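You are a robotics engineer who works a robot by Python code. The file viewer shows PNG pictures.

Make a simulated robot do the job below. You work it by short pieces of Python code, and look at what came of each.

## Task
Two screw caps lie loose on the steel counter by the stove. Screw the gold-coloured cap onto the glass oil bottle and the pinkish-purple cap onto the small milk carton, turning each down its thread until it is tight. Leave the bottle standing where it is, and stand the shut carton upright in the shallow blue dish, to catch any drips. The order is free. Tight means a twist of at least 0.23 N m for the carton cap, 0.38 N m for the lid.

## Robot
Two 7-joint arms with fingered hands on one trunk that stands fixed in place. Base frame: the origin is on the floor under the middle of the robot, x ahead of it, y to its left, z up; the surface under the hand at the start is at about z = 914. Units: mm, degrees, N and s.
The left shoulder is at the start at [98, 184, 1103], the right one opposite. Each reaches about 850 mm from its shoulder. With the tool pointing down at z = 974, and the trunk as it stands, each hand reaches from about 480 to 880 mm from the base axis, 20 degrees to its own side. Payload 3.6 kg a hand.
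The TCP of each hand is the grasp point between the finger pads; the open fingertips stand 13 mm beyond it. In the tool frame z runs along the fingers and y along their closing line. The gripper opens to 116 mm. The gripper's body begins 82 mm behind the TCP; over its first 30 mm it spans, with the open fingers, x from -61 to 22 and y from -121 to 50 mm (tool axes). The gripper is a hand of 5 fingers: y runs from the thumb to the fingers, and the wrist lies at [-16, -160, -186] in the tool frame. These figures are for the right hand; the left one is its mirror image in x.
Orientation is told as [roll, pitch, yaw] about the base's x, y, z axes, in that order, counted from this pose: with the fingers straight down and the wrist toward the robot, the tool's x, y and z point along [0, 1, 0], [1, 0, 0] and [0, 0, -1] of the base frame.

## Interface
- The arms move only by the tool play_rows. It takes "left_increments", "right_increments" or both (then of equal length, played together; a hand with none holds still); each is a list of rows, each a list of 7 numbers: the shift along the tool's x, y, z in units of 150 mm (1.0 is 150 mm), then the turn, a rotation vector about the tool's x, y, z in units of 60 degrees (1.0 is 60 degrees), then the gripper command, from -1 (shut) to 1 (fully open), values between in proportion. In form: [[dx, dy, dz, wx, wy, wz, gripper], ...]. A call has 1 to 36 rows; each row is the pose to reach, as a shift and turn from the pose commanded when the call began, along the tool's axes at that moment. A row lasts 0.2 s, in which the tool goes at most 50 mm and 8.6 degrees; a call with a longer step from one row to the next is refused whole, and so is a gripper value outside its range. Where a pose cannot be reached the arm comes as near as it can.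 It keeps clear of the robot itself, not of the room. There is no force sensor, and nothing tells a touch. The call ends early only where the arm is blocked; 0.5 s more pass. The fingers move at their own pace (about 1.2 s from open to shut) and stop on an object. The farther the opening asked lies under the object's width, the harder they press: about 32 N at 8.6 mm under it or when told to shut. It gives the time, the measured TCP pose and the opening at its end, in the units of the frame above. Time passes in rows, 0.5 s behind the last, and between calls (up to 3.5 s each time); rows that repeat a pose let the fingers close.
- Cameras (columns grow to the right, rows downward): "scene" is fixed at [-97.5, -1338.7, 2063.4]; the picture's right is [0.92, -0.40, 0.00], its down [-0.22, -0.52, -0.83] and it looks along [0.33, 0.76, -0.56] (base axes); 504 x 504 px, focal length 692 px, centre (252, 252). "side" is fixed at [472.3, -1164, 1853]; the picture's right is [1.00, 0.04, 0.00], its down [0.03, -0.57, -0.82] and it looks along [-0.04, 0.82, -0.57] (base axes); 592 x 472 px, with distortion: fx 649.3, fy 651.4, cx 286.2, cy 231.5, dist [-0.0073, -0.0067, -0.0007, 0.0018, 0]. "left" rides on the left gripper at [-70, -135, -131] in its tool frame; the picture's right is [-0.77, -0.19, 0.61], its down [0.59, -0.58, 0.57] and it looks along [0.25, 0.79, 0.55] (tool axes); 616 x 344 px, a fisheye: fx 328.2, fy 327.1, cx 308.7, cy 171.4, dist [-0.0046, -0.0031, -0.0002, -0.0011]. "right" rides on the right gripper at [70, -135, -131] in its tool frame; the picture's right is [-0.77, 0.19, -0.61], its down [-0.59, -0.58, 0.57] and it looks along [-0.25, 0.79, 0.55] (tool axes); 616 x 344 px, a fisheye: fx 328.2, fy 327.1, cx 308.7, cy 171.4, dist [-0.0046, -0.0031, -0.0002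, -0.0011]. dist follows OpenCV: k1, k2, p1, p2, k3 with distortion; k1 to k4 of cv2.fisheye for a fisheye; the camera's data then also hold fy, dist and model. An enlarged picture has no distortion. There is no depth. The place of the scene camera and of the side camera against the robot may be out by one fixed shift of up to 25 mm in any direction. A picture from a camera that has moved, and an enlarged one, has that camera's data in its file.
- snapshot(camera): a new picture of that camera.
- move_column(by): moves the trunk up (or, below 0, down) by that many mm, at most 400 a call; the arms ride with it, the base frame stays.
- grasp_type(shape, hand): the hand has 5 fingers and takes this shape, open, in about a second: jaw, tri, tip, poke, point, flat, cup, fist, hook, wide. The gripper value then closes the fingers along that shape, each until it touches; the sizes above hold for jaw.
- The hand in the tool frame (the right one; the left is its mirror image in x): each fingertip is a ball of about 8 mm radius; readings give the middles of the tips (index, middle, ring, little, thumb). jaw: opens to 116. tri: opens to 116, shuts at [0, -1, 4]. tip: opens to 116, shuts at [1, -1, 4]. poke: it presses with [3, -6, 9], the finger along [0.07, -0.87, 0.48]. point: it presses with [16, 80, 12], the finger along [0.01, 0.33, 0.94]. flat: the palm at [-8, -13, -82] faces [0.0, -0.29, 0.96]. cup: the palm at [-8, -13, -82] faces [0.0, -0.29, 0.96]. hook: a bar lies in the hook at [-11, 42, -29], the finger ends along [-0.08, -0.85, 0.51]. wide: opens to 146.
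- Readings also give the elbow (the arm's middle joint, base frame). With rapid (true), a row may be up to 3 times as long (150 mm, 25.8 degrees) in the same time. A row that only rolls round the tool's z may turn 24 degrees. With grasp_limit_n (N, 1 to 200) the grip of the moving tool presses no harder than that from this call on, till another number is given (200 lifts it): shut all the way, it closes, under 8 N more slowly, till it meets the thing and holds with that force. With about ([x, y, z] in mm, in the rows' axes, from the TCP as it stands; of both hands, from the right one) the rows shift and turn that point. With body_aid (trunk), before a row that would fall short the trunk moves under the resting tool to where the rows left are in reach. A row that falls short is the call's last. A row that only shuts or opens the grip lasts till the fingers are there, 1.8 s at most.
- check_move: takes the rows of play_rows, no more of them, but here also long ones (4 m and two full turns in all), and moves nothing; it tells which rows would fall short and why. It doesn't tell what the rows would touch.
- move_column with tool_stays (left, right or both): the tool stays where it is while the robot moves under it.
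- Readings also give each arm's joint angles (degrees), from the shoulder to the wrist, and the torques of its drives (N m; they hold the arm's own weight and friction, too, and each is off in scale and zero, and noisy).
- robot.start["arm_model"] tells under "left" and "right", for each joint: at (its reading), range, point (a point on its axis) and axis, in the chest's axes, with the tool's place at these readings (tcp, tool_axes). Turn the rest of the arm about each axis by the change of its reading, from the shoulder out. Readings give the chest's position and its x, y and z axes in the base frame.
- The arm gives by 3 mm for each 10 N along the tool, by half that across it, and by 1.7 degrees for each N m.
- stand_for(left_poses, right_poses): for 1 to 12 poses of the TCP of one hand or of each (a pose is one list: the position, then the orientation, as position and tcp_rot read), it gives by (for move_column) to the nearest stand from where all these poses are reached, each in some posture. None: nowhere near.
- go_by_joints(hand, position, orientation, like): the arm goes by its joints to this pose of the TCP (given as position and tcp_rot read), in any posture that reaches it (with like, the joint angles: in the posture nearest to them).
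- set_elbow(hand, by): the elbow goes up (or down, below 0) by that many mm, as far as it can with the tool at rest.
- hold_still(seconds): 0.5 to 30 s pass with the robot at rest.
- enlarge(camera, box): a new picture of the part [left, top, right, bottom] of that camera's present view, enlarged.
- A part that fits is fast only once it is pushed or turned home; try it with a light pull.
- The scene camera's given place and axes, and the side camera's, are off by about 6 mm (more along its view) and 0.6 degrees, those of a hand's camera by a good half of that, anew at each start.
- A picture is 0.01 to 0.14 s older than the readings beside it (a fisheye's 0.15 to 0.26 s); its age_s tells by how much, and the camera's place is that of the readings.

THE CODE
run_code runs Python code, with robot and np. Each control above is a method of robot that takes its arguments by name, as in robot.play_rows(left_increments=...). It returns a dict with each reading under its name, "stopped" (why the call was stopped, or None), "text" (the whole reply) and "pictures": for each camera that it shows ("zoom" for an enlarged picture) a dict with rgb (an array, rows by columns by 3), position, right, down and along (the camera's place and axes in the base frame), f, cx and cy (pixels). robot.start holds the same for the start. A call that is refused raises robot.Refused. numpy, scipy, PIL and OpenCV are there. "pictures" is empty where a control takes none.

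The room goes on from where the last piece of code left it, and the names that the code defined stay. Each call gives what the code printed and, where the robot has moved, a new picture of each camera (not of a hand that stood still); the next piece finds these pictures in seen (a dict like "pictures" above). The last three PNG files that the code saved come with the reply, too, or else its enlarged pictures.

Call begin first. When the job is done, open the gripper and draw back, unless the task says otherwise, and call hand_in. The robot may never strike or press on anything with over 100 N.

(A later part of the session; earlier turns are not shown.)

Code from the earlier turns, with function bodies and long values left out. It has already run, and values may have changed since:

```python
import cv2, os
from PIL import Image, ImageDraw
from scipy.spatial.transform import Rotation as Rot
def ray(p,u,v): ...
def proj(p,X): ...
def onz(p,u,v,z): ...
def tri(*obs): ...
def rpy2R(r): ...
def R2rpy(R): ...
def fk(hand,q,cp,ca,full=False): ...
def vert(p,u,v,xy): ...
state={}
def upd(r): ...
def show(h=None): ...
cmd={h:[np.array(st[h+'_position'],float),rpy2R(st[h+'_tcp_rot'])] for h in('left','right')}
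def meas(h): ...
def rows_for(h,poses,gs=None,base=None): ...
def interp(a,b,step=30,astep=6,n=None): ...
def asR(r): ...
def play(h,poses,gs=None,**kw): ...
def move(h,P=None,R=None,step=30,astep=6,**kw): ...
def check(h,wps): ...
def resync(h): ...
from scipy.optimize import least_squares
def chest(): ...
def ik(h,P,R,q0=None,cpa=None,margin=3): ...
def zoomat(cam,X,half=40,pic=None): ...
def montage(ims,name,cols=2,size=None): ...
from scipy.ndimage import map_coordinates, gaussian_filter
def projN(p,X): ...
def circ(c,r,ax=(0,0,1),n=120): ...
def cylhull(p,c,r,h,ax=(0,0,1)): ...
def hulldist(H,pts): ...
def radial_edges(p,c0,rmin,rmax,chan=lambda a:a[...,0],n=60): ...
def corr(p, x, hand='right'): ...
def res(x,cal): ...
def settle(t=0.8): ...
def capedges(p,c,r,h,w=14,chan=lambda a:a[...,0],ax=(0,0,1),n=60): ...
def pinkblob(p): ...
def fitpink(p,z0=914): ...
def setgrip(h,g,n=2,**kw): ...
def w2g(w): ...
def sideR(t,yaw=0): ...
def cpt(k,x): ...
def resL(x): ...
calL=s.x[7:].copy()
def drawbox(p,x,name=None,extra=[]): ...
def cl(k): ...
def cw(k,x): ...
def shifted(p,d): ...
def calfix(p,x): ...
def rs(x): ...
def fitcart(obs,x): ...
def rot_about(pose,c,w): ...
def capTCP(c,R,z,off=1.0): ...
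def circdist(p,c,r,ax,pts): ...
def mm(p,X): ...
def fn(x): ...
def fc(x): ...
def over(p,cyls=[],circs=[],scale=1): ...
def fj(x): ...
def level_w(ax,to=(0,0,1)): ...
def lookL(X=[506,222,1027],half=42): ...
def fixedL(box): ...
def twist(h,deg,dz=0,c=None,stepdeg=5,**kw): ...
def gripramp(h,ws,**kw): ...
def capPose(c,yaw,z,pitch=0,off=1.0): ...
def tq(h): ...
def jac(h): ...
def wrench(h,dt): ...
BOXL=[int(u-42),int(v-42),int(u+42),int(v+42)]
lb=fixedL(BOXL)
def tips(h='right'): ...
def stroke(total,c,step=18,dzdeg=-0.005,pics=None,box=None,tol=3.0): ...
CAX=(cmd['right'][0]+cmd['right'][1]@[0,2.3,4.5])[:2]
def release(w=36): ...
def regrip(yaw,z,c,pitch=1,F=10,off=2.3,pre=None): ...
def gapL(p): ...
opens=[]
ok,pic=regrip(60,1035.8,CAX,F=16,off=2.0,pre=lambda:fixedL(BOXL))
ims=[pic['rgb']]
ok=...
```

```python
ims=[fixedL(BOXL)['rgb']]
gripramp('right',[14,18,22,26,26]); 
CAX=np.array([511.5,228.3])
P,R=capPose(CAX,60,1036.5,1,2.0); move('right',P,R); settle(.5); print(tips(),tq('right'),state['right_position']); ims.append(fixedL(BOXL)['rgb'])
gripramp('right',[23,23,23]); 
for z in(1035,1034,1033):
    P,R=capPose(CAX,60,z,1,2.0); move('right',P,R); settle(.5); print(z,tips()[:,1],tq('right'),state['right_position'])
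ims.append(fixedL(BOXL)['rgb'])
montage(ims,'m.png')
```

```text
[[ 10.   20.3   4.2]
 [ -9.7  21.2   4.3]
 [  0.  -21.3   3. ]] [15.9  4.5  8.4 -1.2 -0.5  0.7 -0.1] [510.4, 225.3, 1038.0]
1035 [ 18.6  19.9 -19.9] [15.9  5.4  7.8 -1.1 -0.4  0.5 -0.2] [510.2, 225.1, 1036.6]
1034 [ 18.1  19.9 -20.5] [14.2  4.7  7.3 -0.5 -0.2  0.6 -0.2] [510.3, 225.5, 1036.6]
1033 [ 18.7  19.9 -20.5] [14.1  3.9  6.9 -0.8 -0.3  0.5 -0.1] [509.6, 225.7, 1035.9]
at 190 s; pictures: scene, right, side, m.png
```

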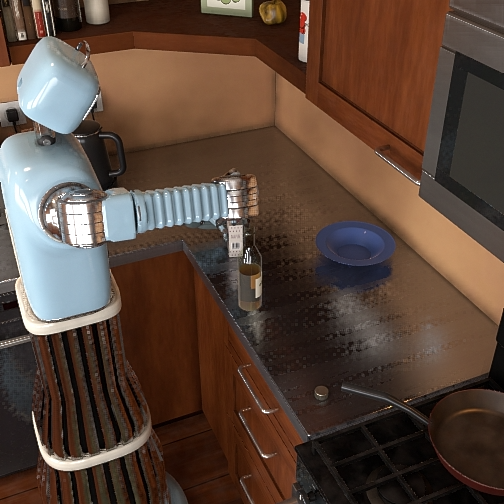

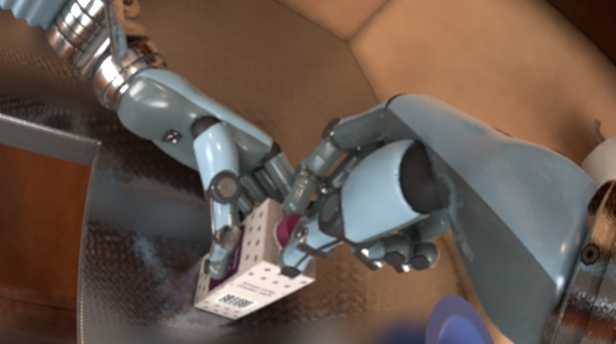

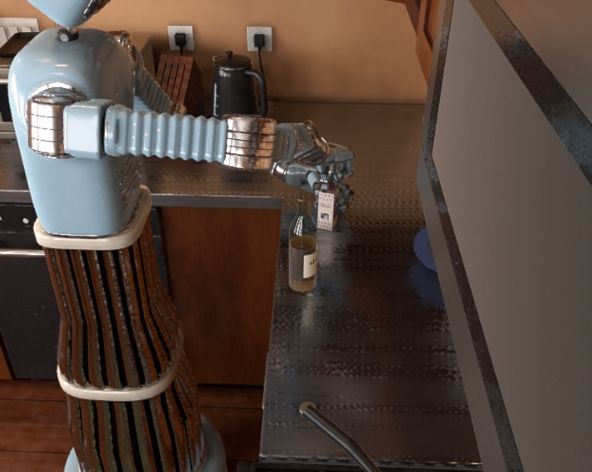

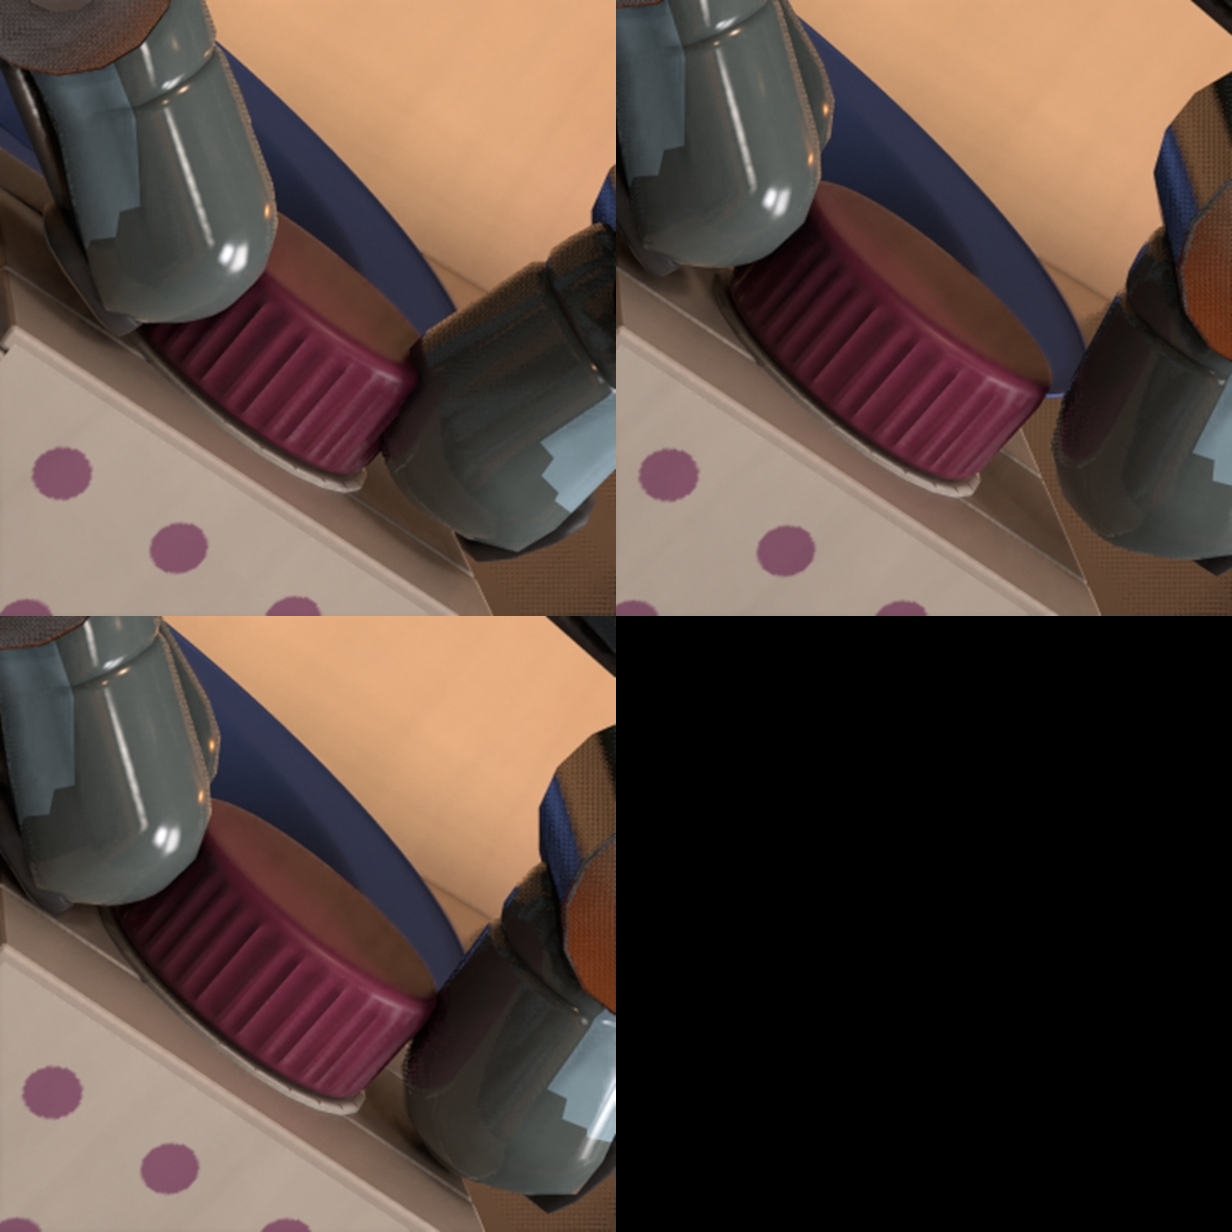

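```python
P,R=capPose(CAX,60,1034,1,2.0); move('right',P,R)
gripramp('right',[19,15,12,9,6,0,0],grasp_limit_n=18); settle(.5)
t=tips(); print(t,state['right_width'],state['right_position'],tq('right'),tq('left'))
ims=[fixedL(BOXL)['rgb']]
if abs(t[0,1]-t[1,1])<3 and t[:2,1].max()<20.5:
    d,ok=stroke(35,CAX,step=7,pics=ims,dzdeg=0)
montage(ims,'m.png',cols=3,size=500)
```

```text
[[  9.8  17.    4.1]
 [ -8.4  17.6   3.6]
 [ -0.1 -17.2   5. ]] 15.6 [510.3, 225.6, 1035.1] [15.5  4.5  7.8 -1.3 -0.5  0.7 -0.1] [ 7.6  7.7  2.6  1.9  0.   0.1 -0.2]
7 w 15.0 tips [ 17.   17.6 -18.4] [ 9.8 -8.4 -1.3] dP [-0.2 -2.   1.6] lag [-0.  -0.2  0.2] tR [15.8  2.7  8.2 -0.  -0.6  0.8  0.1] tL [ 7.5  7.6  2.5  2.  -0.   0.1 -0.2]
14 w 14.7 tips [ 17.   17.5 -17.5] [ 9.8 -8.3 -4.4] dP [-0.3 -2.3  1.5] lag [-0.1 -0.1  0.3] tR [14.6  1.4  9.   0.6 -0.5  0.8  0.3] tL [ 8.   7.5  2.6  2.   0.1  0.2 -0.2]
abort: grip changed
at 196 s; pictures: scene, right, side, m.png
```

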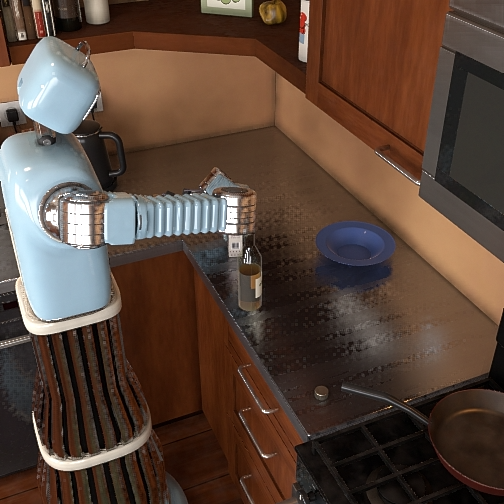

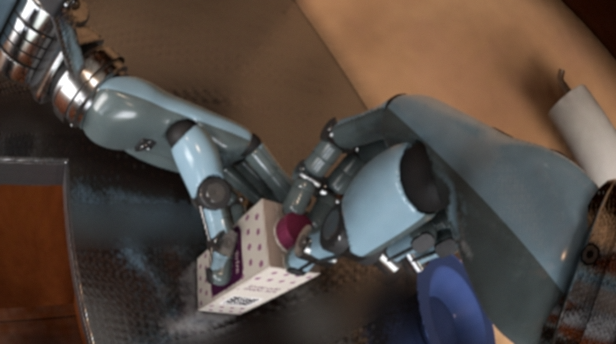

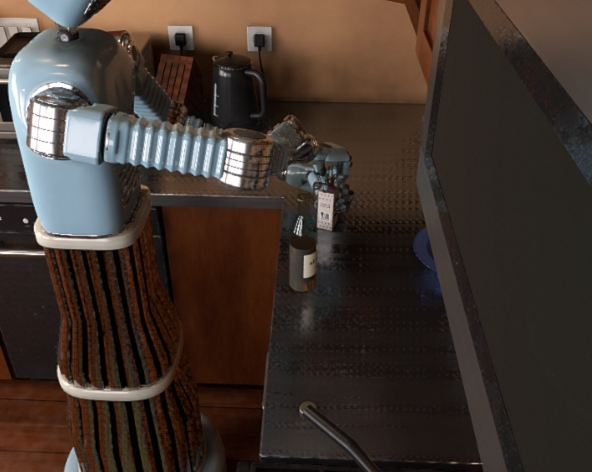

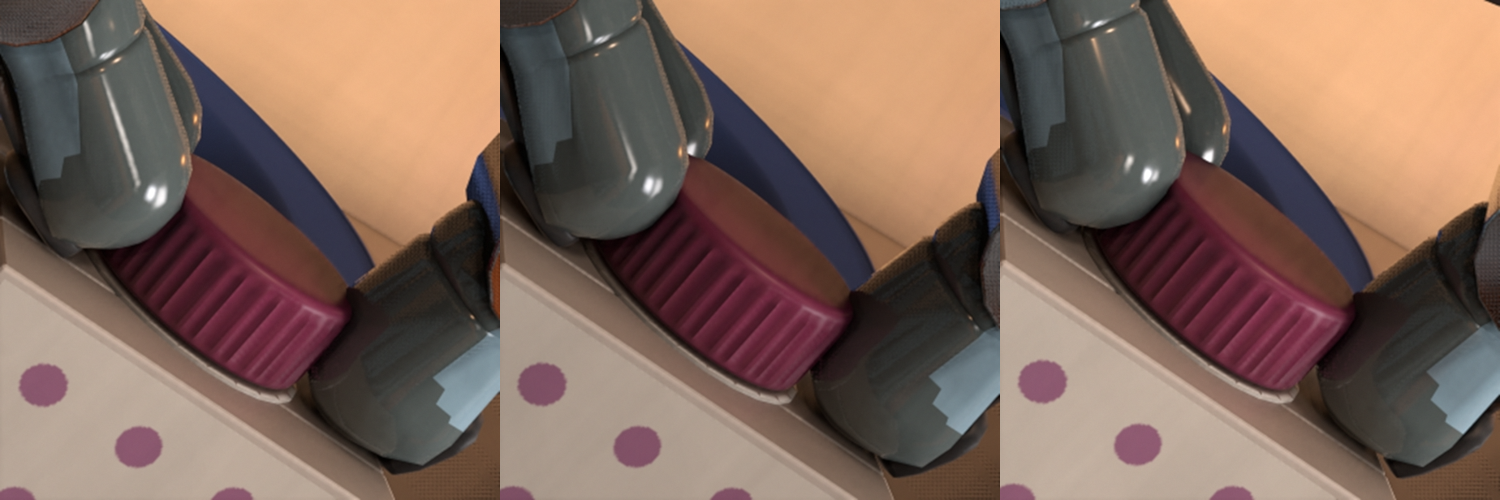

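```python
ref=fixedL(BOXL); qref=corr(ref,calL,'left')
# cap outline in this view (616 px picture)
sc_=616/500
pts=np.array([(98,232),(125,292),(160,327),(210,365),(255,386),(285,391),(297,383),(325,353),(353,318),(195,156),(250,192),(300,232),(335,268),(350,293)])*sc_
pts=np.delete(pts,1,0)
f=lambda x: np.r_[hulldist(cylhull(qref,x[:3],12.45,9.2),pts),(x[0]-507.5)*.2]
s=least_squares(f,[507,227,1021.5],loss='soft_l1'); capc=s.x; print(capc,s.fun)
def unwrap(rgb,q,c,r=12.4,z0=2,z1=7,a0=100,a1=215,da=.1):
    an=np.radians(np.arange(a0,a1,da)); zz=np.linspace(z0,z1,25); g=rgb.astype(float).sum(2)
    X=np.stack([c[0]+r*np.cos(an)[None]+0*zz[:,None],c[1]+r*np.sin(an)[None]+0*zz[:,None],c[2]+zz[:,None]+0*an[None]],-1)
    U=projN(q,X.reshape(-1,3)); return map_coordinates(g,[U[:,1]-.5,U[:,0]-.5],order=1).reshape(X.shape[:2])
def strip(list_,name):
    out=[]
    for u in list_:
        l=np.log(u+10); l=l-gaussian_filter(l,(0,60)); out.append(np.kron(np.clip(128+l*600,0,255),np.ones((3,1)))); out.append(np.zeros((4,u.shape[1])))
    Image.fromarray(np.vstack(out).astype(np.uint8)).save(name)
U=[unwrap(i,qref,capc) for i in [opens[-1]['rgb']]+ims]; strip(U,'u.png')
over(qref,[(capc,12.45,9.2,(0,0,1))]).save('m.png')
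```

```text
[ 503.9  228.9 1022.8] [-6.9  5.1  4.2  0.2 -0.9 -0.   0.2 -2.   0.1 -1.3  1.   2.6  0.8 -0.7]
at 196 s; pictures: u.png, m.png
```

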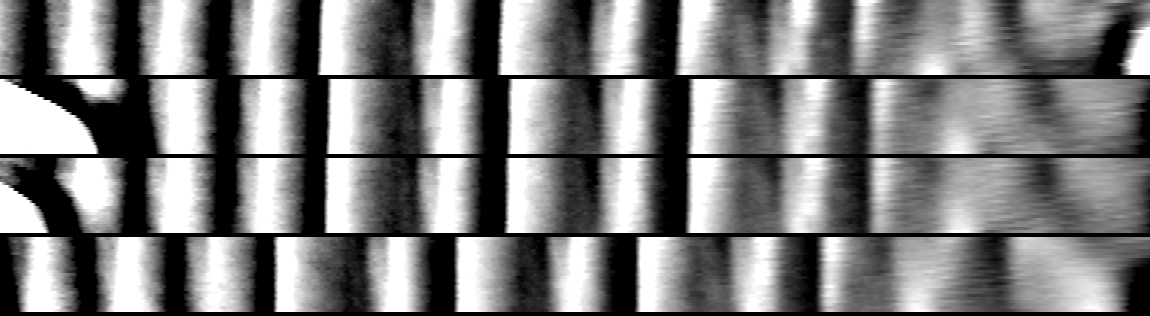

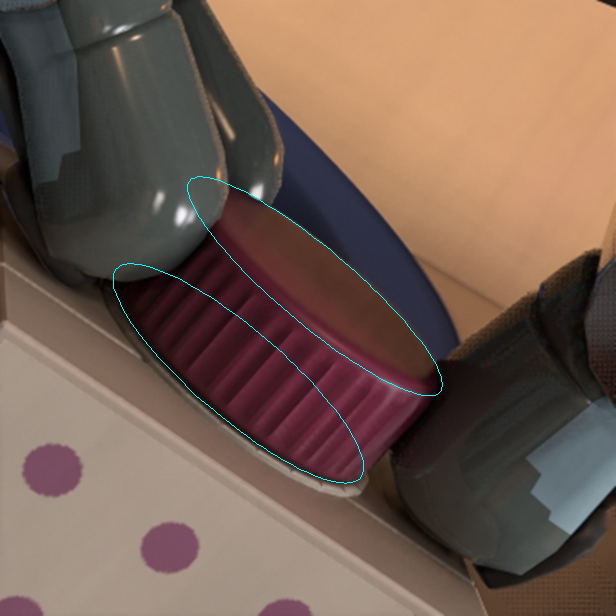

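```python
def rd(tag=''):
    t=tips(); P,R=meas('right'); print(tag,'yaw',state['right_tcp_rot'][2],'w',state['right_width'],'y',t[:,1],'x',t[:,0],'z',t[:,2],'dP',P-cmd['right'][0],'\n   tR',state['right_joint torques'],'tL',state['left_joint torques'])
rd('now'); seq=[ims[-1]]
move('right',cmd['right'][0]+[0,0,1.2]); settle(.5); rd('lifted'); seq.append(fixedL(BOXL)['rgb'])
for k in range(3):
    twist('right',-4,0,c=np.r_[CAX,1000],stepdeg=2); settle(.5); rd(k); seq.append(fixedL(BOXL)['rgb'])
    if abs(tips()[2,0])>6.5: break
strip([unwrap(i,qref,capc) for i in seq],'u.png'); montage(seq[-2:],'m.png')
```

```text
now yaw 46.3 w 14.7 y [ 17.   17.5 -17.5] x [ 9.8 -8.3 -4.4] z [4.1 4.6 5.2] dP [-0.3 -2.3  1.5] 
   tR [14.61, 1.38, 9.0, 0.58, -0.54, 0.77, 0.32] tL [8.02, 7.48, 2.61, 2.04, 0.07, 0.17, -0.17]
lifted yaw 46.4 w 14.7 y [ 17.   17.5 -17.5] x [ 9.8 -8.3 -4.4] z [4.1 4.6 5.2] dP [ 0.1 -2.5  0.5] 
   tR [16.44, 1.08, 9.62, 0.42, -0.68, 0.92, 0.11] tL [7.77, 8.03, 2.48, 1.92, 0.05, 0.23, -0.19]
0 yaw 42.6 w 14.8 y [ 17.   17.5 -16.2] x [ 9.8 -8.3 -5.7] z [4.1 4.6 4. ] dP [ 0.4 -2.5  0.6] 
   tR [16.31, 1.08, 9.46, 1.21, -0.82, 0.89, 0.42] tL [8.14, 7.54, 2.33, 2.11, 0.05, 0.24, -0.2]
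1 yaw 38.5 w 20.2 y [ 17.   17.5 -16.2] x [ 9.8 -8.3 -5.7] z [4.1 4.6 4. ] dP [ 0.3 -2.9  0.5] 
   tR [15.98, -0.07, 9.73, 1.36, -0.75, 0.87, 0.43] tL [8.22, 6.86, 2.46, 2.27, 0.09, 0.41, -0.16]
2 yaw 34.5 w 19.8 y [ 17.   16.4 -16.6] x [ 9.8 -8.3 -5.4] z [4.1 2.9 3.9] dP [ 0.8 -4.2  0.1] 
   tR [16.0, -0.8, 9.42, 0.97, -0.9, 1.04, 0.52] tL [8.42, 6.53, 2.37, 2.24, 0.08, 0.32, -0.2]
at 200 s; pictures: scene, right, side, u.png, m.png
```

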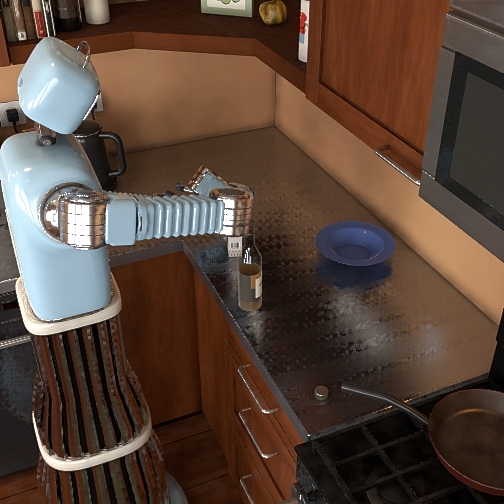

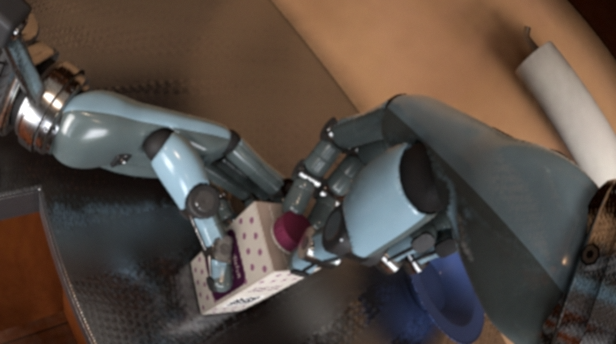

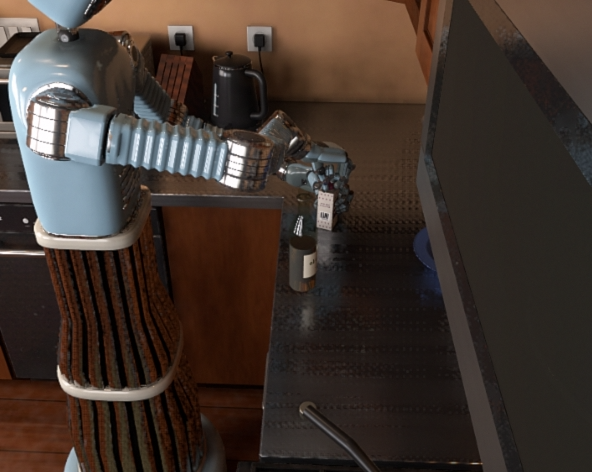

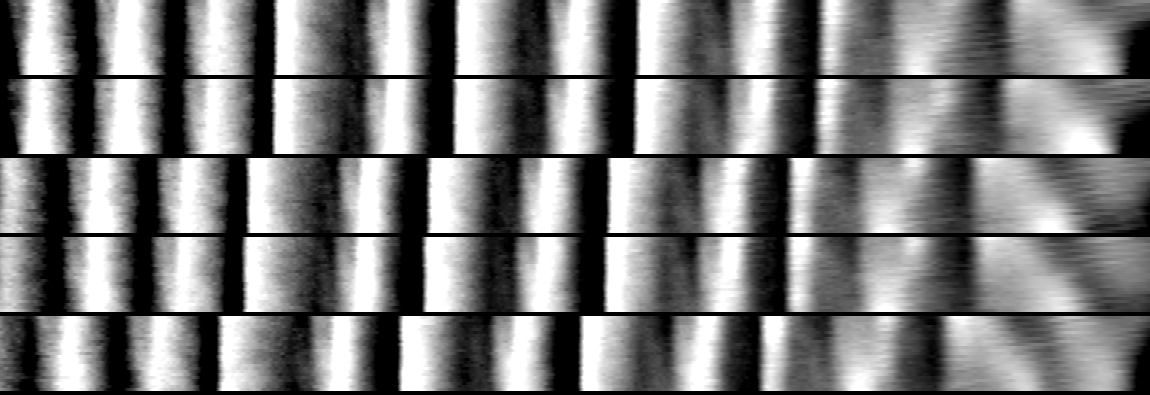

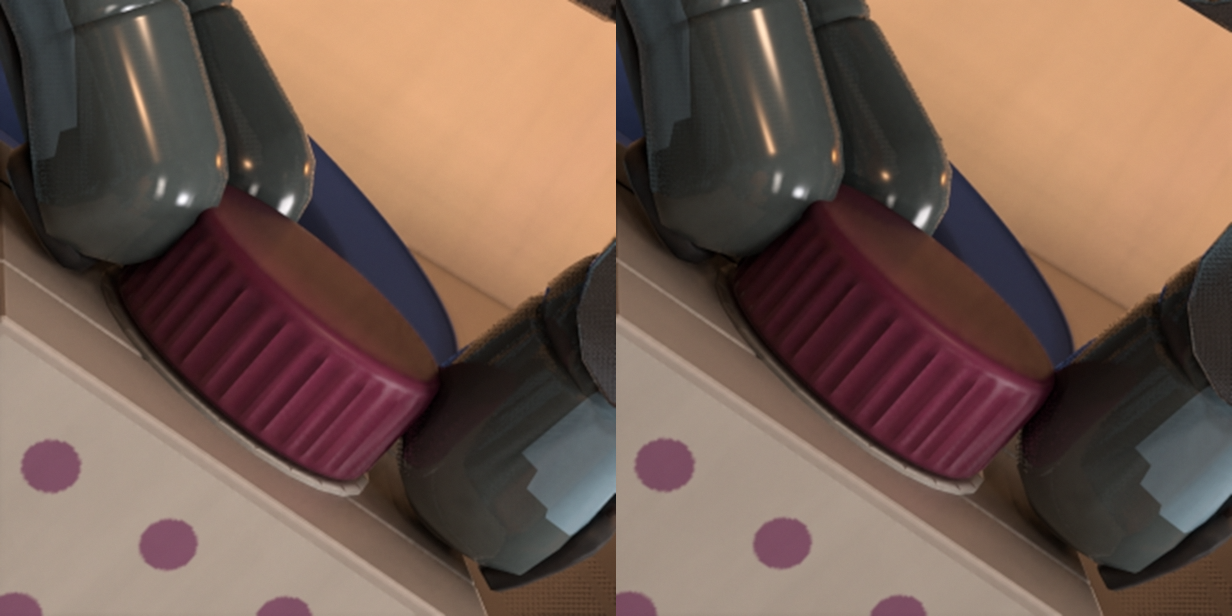

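```python
def avgtq(n=3):
    A=[];B=[]
    for i in range(n): settle(.5); A.append(tq('right')); B.append(tq('left'))
    return np.mean(A,0),np.mean(B,0),np.array(A)
a1,b1,A=avgtq(); print(np.round(A,2).tolist())
gripramp('right',[8,14,18,22,26,30,30]); a0,b0,A=avgtq(); print(np.round(A,2).tolist())
print('right dq',np.round(a1-a0,2).tolist(),'wrench',np.round(wrench('right',a1-a0),2).tolist())
print('left dq',np.round(b1-b0,2).tolist(),'wrench',np.round(wrench('left',b1-b0),2).tolist())
print(np.round(jac('right'),3).tolist())
p=fixedL(BOXL); print(gapL(p)); strip([unwrap(i,qref,capc) for i in [opens[-1]['rgb'],seq[-1],p['rgb']]],'u.png'); Image.fromarray(p['rgb']).save('m.png')
```

```text
[[16.1, -0.21, 9.94, 1.59, -0.9, 1.05, 0.52], [15.98, -0.4, 10.4, 1.41, -0.93, 1.0, 0.55], [15.57, -0.17, 10.44, 1.3, -0.96, 1.06, 0.53]]
[[15.07, 3.15, 8.37, 0.03, -1.3, 0.26, -0.11], [14.75, 3.77, 7.82, 0.36, -1.28, 0.13, -0.17], [14.05, 2.56, 8.1, 0.68, -1.13, 0.29, -0.09]]
right dq [1.26, -3.42, 2.16, 1.08, 0.31, 0.81, 0.66] wrench [-0.49, 8.32, 2.0, -0.77, 0.45, -0.95]
left dq [1.23, -1.23, -0.36, 0.46, 0.07, 0.28, 0.02] wrench [3.22, -2.66, -1.04, -0.08, -0.06, 0.11]
[[0.207, 0.145, 0.465, 0.004, -0.955, 0.296], [0.485, -0.505, 0.05, -0.206, -0.29, -0.934], [0.084, 0.229, 0.392, 0.975, 0.023, -0.222], [-0.42, 0.211, 0.042, 0.211, 0.23, 0.95], [-0.158, -0.021, -0.113, 0.046, 0.969, -0.244], [-0.099, 0.216, 0.053, 0.694, 0.145, 0.705], [-0.008, 0.032, 0.012, 0.607, 0.41, -0.681]]
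11.17
at 206 s; pictures: scene, right, side, u.png, m.png
```

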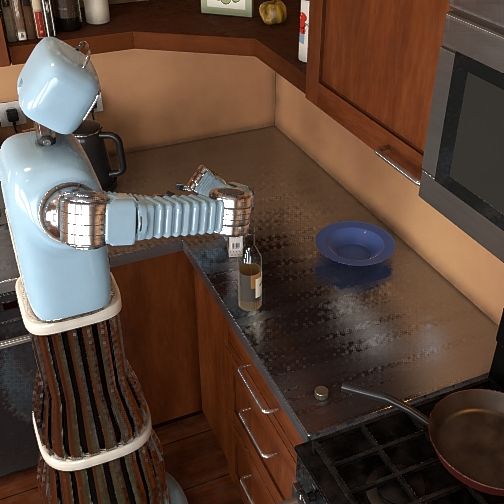

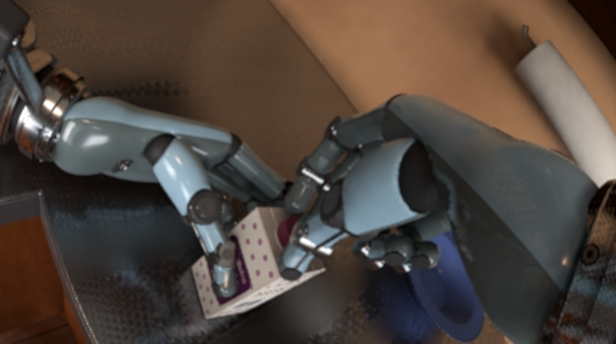

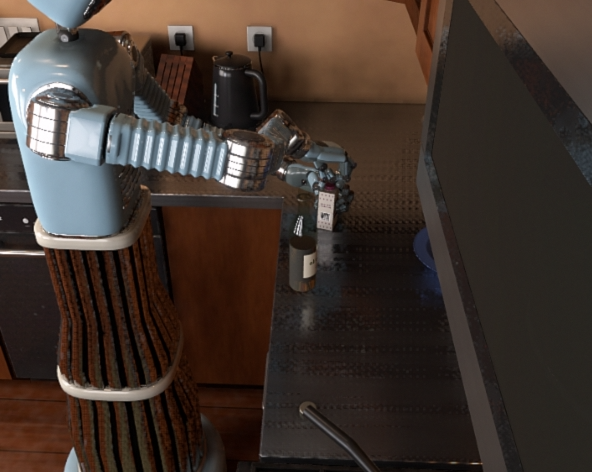

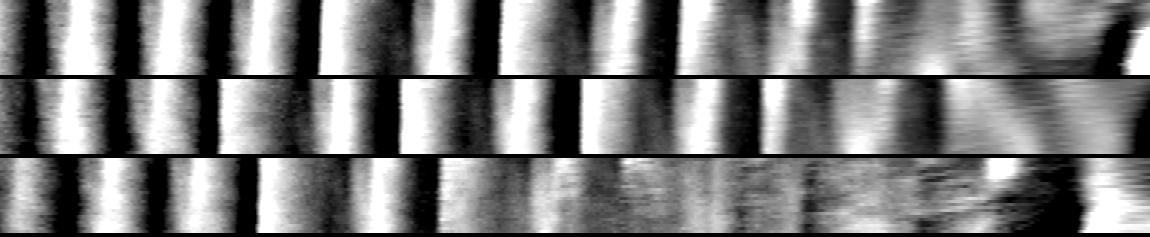

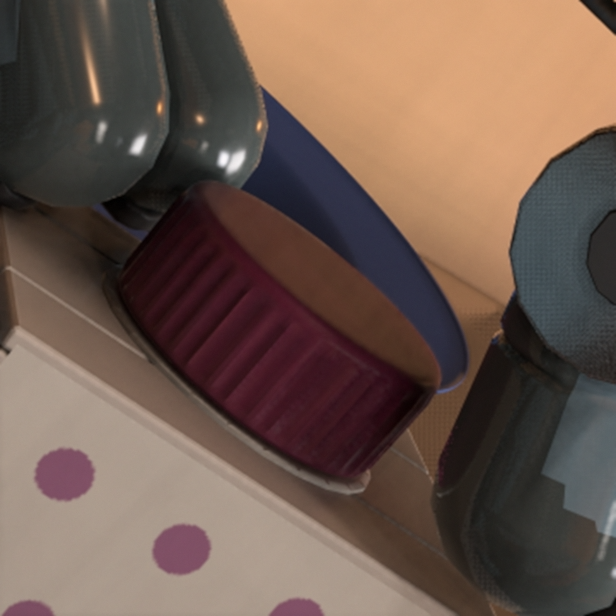

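```python
def dotpos(p):
    a=(p['rgb'] if isinstance(p,dict) else p).astype(float); red=gaussian_filter(a[...,0]/(a[...,1]+5),1.0); from scipy import ndimage as ni
    lab,n=ni.label(red>1.35); k=lab[472,58]
    if not k: return None
    v,u=np.nonzero(lab==k); return np.array([u.mean(),v.mean()])
release(); ok,picA=regrip(58,1035.6,CAX,F=24,off=2.0,pre=lambda:fixedL(BOXL)); print(ok,gapL(picA),dotpos(picA))
seq=[picA['rgb']]
if ok:
    rd('grip'); seq.append(fixedL(BOXL)['rgb']); g0=avgtq(2)
    for k in range(5):
        twist('right',-4,0,c=np.r_[CAX,1000],stepdeg=2); settle(.5); rd(k); seq.append(fixedL(BOXL)['rgb']); print('   dot',dotpos(seq[-1]))
        if abs(tips()[2,0])>5.5 or abs(tips()[0,1]-tips()[1,1])>4: break
strip([unwrap(i,qref,capc) for i in seq],'u.png'); montage([seq[1],seq[-1]],'m.png')
```

```text
regrip tips [ 17.8  17.8 -15.3] [ 8.9 -9.7  0.6] [4.  3.8 4.1] w 15.2 z 1036.8
True 11.29 [ 61.4 485.6]
grip yaw 58.1 w 15.2 y [ 17.8  17.8 -15.3] x [ 8.9 -9.7  0.6] z [4.  3.8 4.1] dP [ 0.6 -1.6  1.2] 
   tR [15.89, 3.37, 8.23, -0.27, -0.35, 0.84, -0.11] tL [7.45, 7.99, 2.66, 2.0, -0.03, 0.1, -0.25]
0 yaw 54.1 w 14.6 y [ 16.   15.7 -16.6] x [ 9.8 -8.9  0.3] z [4.  4.6 3.7] dP [ 0.6 -1.2  1.4] 
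   tR [15.61, 3.42, 8.59, -0.17, -0.42, 0.83, -0.01] tL [8.33, 8.01, 2.54, 1.85, -0.03, 0.2, -0.26]
   dot [ 56.3 471.2]
1 yaw 50.1 w 14.7 y [ 16.6  16.2 -17. ] x [ 9.4 -9.8 -1.2] z [4.6 4.  4.2] dP [ 0.2 -1.2  1.5] 
   tR [15.84, 3.17, 9.09, 0.14, -0.6, 0.73, -0.02] tL [8.03, 7.9, 2.43, 1.89, -0.03, 0.27, -0.26]
   dot [ 55.1 469.5]
2 yaw 46.4 w 14.4 y [ 15.9  16.2 -15.9] x [ 9.9 -9.8  0.3] z [4.5 4.  4.2] dP [ 0.2 -1.6  1.6] 
   tR [15.81, 2.99, 8.32, 0.06, -0.72, 0.58, -0.05] tL [8.29, 7.24, 2.6, 1.88, 0.01, 0.32, -0.24]
   dot [ 53.2 470.1]
3 yaw 42.3 w 14.4 y [ 15.9  16.2 -15.9] x [ 9.9 -9.8  0.3] z [4.5 4.  4.2] dP [ 0.2 -1.5  1.6] 
   tR [15.46, 2.03, 8.56, 0.75, -0.76, 0.65, 0.12] tL [8.28, 7.37, 2.71, 1.96, 0.09, 0.26, -0.23]
   dot [ 54.6 468.2]
4 yaw 38.3 w 14.3 y [ 14.9  16.6 -15.9] x [ 9.9 -9.9  0.3] z [4.4 3.7 4.2] dP [-0.1 -1.7  1.5] 
   tR [14.5, 3.41, 7.37, 0.35, -0.72, 0.24, -0.02] tL [7.93, 7.46, 2.57, 1.96, 0.08, 0.24, -0.19]
   dot [ 55.4 466.4]
at 222 s; pictures: scene, right, side, u.png, m.png
```

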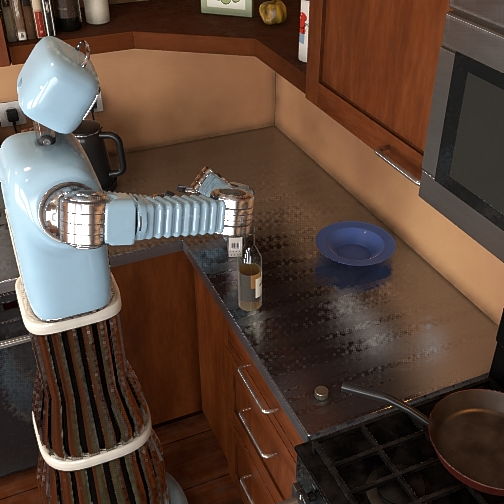

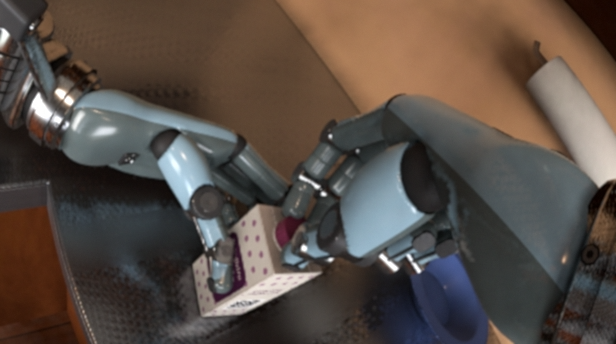

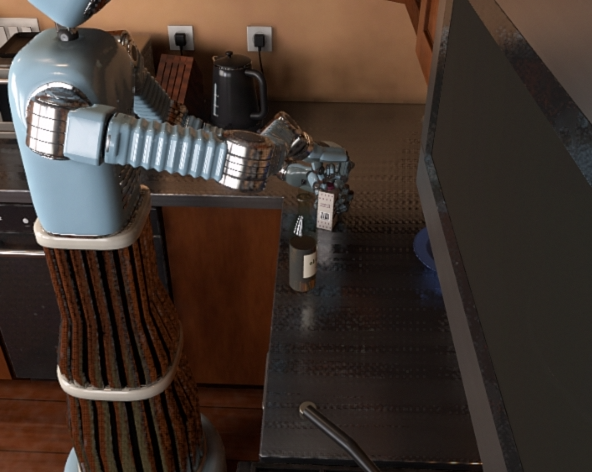

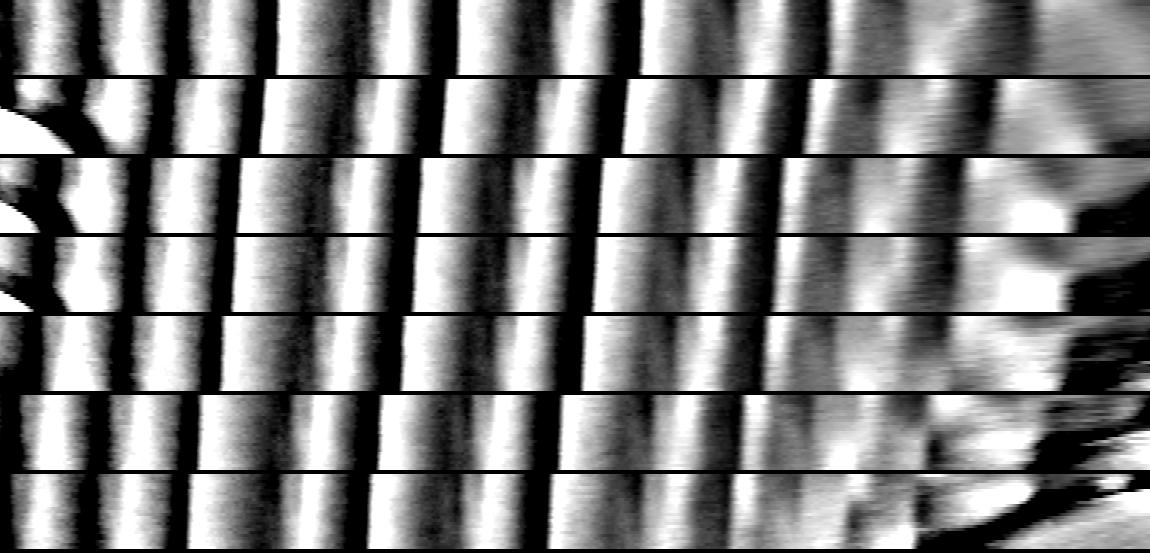

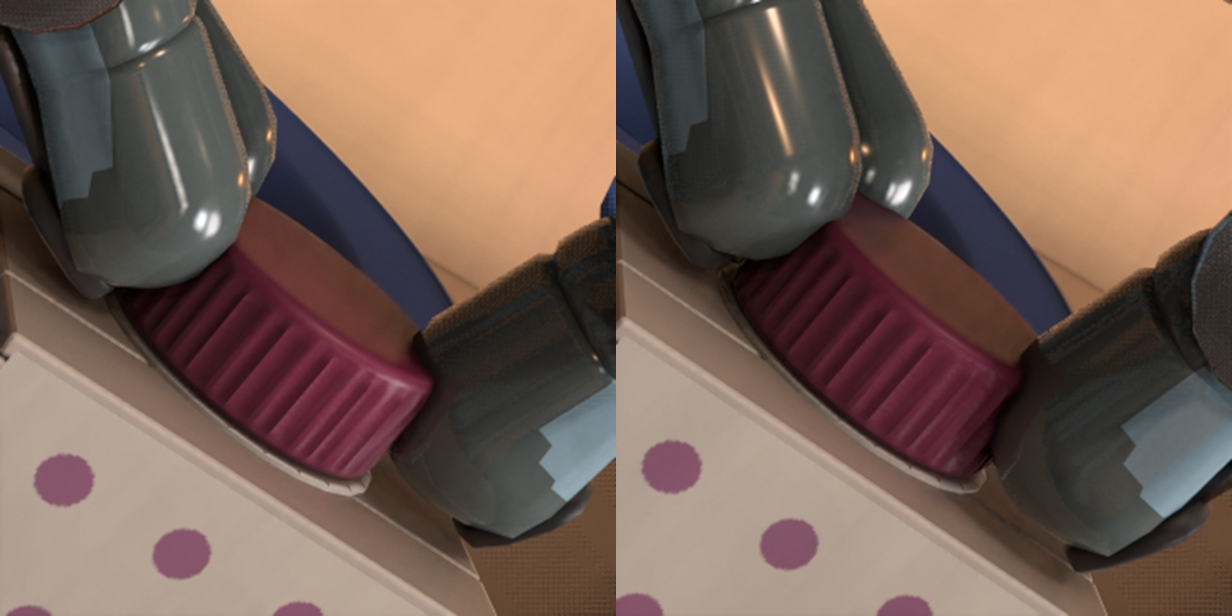

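```python
release(); move('right',cmd['right'][0]+[0,0,2]); P,R=capPose(CAX,58,1037.6,1,2.0); move('right',P,R,step=5); move('right',P-[0,0,2],R); settle(.6); picB=fixedL(BOXL)
def flow(a,b,boxes):
    ga=cv2.cvtColor(a,cv2.COLOR_RGB2GRAY).astype(np.float32); gb=cv2.cvtColor(b,cv2.COLOR_RGB2GRAY).astype(np.float32); out={}
    for n,(u,v,h) in boxes.items():
        T=ga[v-h:v+h,u-h:u+h]; l,t=max(0,u-h-30),max(0,v-h-30); S=gb[t:v+h+30,l:u+h+30]; r=cv2.matchTemplate(S,T,cv2.TM_CCOEFF_NORMED); j,i=np.unravel_index(r.argmax(),r.shape)
        out[n]=(int(i+l-(u-h)),int(j+t-(v-h)),round(float(r.max()),2))
    return out
BX=dict(dot1=(60,480,42),dot2=(177,555,42),flangeR=(352,488,22),flangeL=(115,295,22),captopL=(205,195,25),captopR=(432,390,22))
print(dotpos(opens[-1]),dotpos(picA),dotpos(picB))
print('open->A',flow(picA['rgb'],opens[-1]['rgb'],BX)); print('A->B',flow(picA['rgb'],picB['rgb'],BX))
strip([unwrap(i['rgb'],qref,capc) for i in (opens[-1],picA,picB)],'u.png'); montage([picA['rgb'],picB['rgb']],'m.png')
```

```text
[ 57.6 464.5] [ 61.4 485.6] [ 60.3 465.2]
open->A {'dot1': (-4, -21, 1.0), 'dot2': (-4, -20, 1.0), 'flangeR': (-3, -14, 0.94), 'flangeL': (-2, -12, 0.96), 'captopL': (-3, -11, 0.96), 'captopR': (-30, 21, 0.58)}
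A->B {'dot1': (-1, -21, 1.0), 'dot2': (-1, -19, 1.0), 'flangeR': (2, -12, 0.92), 'flangeL': (4, -8, 0.96), 'captopL': (1, -9, 0.97), 'captopR': (-3, -1, 0.72)}
at 228 s; pictures: scene, right, side, u.png, m.png
```

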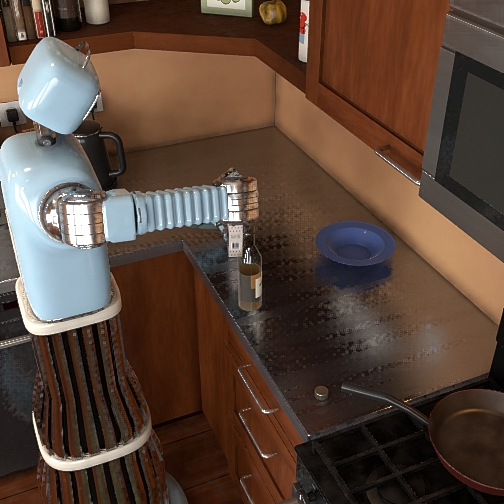

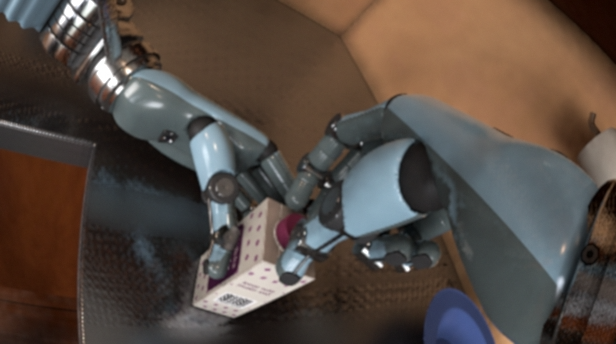

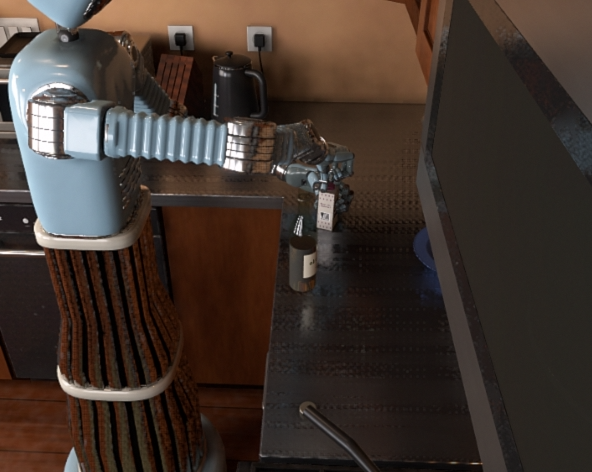

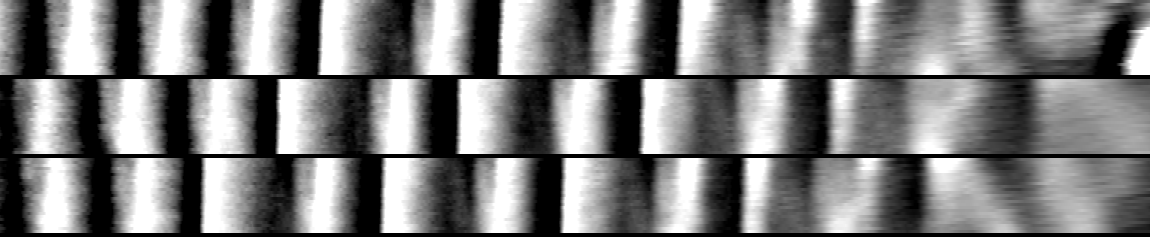

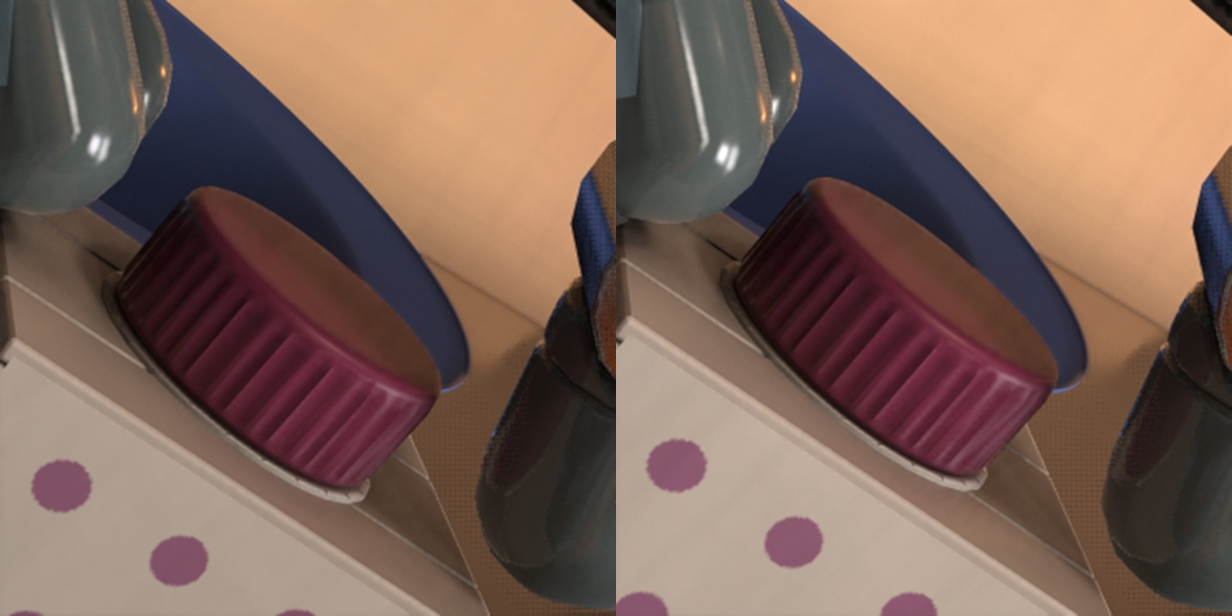

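```python
gripramp('right',[30,26,23,20,20]); 
P,R=capPose(CAX,58,1035.2,2,2.0); move('right',P,R); settle(.5); base=avgtq(2); rd('open')
ws=[17,14,11,8,0,0,0]; zs=[0,-.5,-1,-2,-3,-4,-4]
play('right',[(P+[0,0,z],R) for z in zs],[w2g(w) if w else -1 for w in ws],grasp_limit_n=40); settle(.5); rd('grip')
seq=[picB['rgb'],fixedL(BOXL)['rgb']]; t=tips()
if abs(t[0,1]-t[1,1])<3 and t[:2,1].max()<20.5:
    for k in range(6):
        twist('right',-4,0,c=np.r_[CAX,1000],stepdeg=2); settle(.5); rd(k); seq.append(fixedL(BOXL)['rgb']); print('   dot',dotpos(seq[-1]))
        if abs(tips()[2,0])>5.5 or abs(tips()[0,1]-tips()[1,1])>4: break
strip([unwrap(i,qref,capc) for i in seq],'u.png'); montage([seq[1],seq[-1]],'m.png')
```

```text
open yaw 58.1 w 15.0 y [ 17.3  17.3 -19.1] x [ 9.6 -8.8 -0.1] z [5.4 4.5 4.5] dP [-0.2 -2.   1.2] 
   tR [15.78, 4.4, 7.66, -0.65, -0.29, 0.5, -0.21] tL [7.67, 7.79, 3.14, 1.9, 0.05, 0.35, -0.21]
grip yaw 58.0 w 13.9 y [ 15.2  17.6 -16.8] x [ 9.5 -9.5 -1.4] z [3.9 3.4 3.7] dP [-0.5 -0.6  4.5] 
   tR [13.03, 3.75, 5.64, -1.4, -0.34, 0.15, -0.25] tL [7.54, 7.63, 2.68, 2.26, 0.13, -0.35, -0.21]
0 yaw 54.0 w 14.1 y [ 15.2  17.6 -15.7] x [ 9.5 -9.5 -1.8] z [3.9 3.4 3.5] dP [0.3 0.1 5.4] 
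   tR [13.26, 4.08, 4.89, -0.77, -0.33, 0.04, -0.21] tL [7.74, 7.95, 2.66, 2.13, 0.13, -0.46, -0.25]
   dot [ 56.9 462. ]
1 yaw 50.4 w 14.0 y [ 15.2  17.6 -15.7] x [ 9.5 -9.5 -1.8] z [3.9 3.4 3.5] dP [0.2 0.2 5.5] 
   tR [12.83, 4.59, 5.16, -0.97, -0.34, -0.11, -0.2] tL [7.74, 7.44, 2.62, 2.33, 0.15, -0.35, -0.22]
   dot [ 56.5 460.2]
2 yaw 46.5 w 14.1 y [ 15.2  17.7 -15.7] x [ 9.5 -8.2 -1.8] z [3.9 4.3 3.5] dP [-0.   0.3  5.6] 
   tR [12.54, 3.66, 5.36, -1.63, -0.56, -0.22, -0.07] tL [6.91, 7.57, 2.64, 2.12, 0.09, -0.34, -0.21]
   dot [ 58.4 466.7]
3 yaw 42.5 w 14.2 y [ 15.2  17.9 -15.5] x [  9.5 -10.2  -1.3] z [3.9 3.4 3.9] dP [-0.9 -1.1  4.3] 
   tR [12.26, 4.44, 5.41, -1.26, -0.64, -0.33, -0.05] tL [6.84, 8.17, 2.43, 2.16, 0.12, -0.35, -0.21]
   dot [ 58.5 465.9]
4 yaw 38.7 w 14.0 y [ 14.5  17.9 -15.5] x [ 10.4 -10.2  -1.3] z [3.7 3.4 3.9] dP [-0.8 -0.1  4.2] 
   tR [11.95, 4.06, 5.16, -1.17, -0.63, -0.41, 0.01] tL [7.0, 8.39, 2.5, 2.19, 0.13, -0.31, -0.21]
   dot [ 58.6 465.7]
5 yaw 34.7 w 14.0 y [ 14.5  17.9 -15.5] x [ 10.4 -10.2  -1.3] z [3.7 3.4 3.9] dP [-1.2  0.3  4.2] 
   tR [12.28, 4.21, 4.94, -1.23, -0.74, -0.6, -0.02] tL [6.67, 8.52, 2.64, 2.47, 0.11, -0.1, -0.17]
   dot [ 58.7 466. ]
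at 242 s; pictures: scene, right, side, u.png, m.png
```

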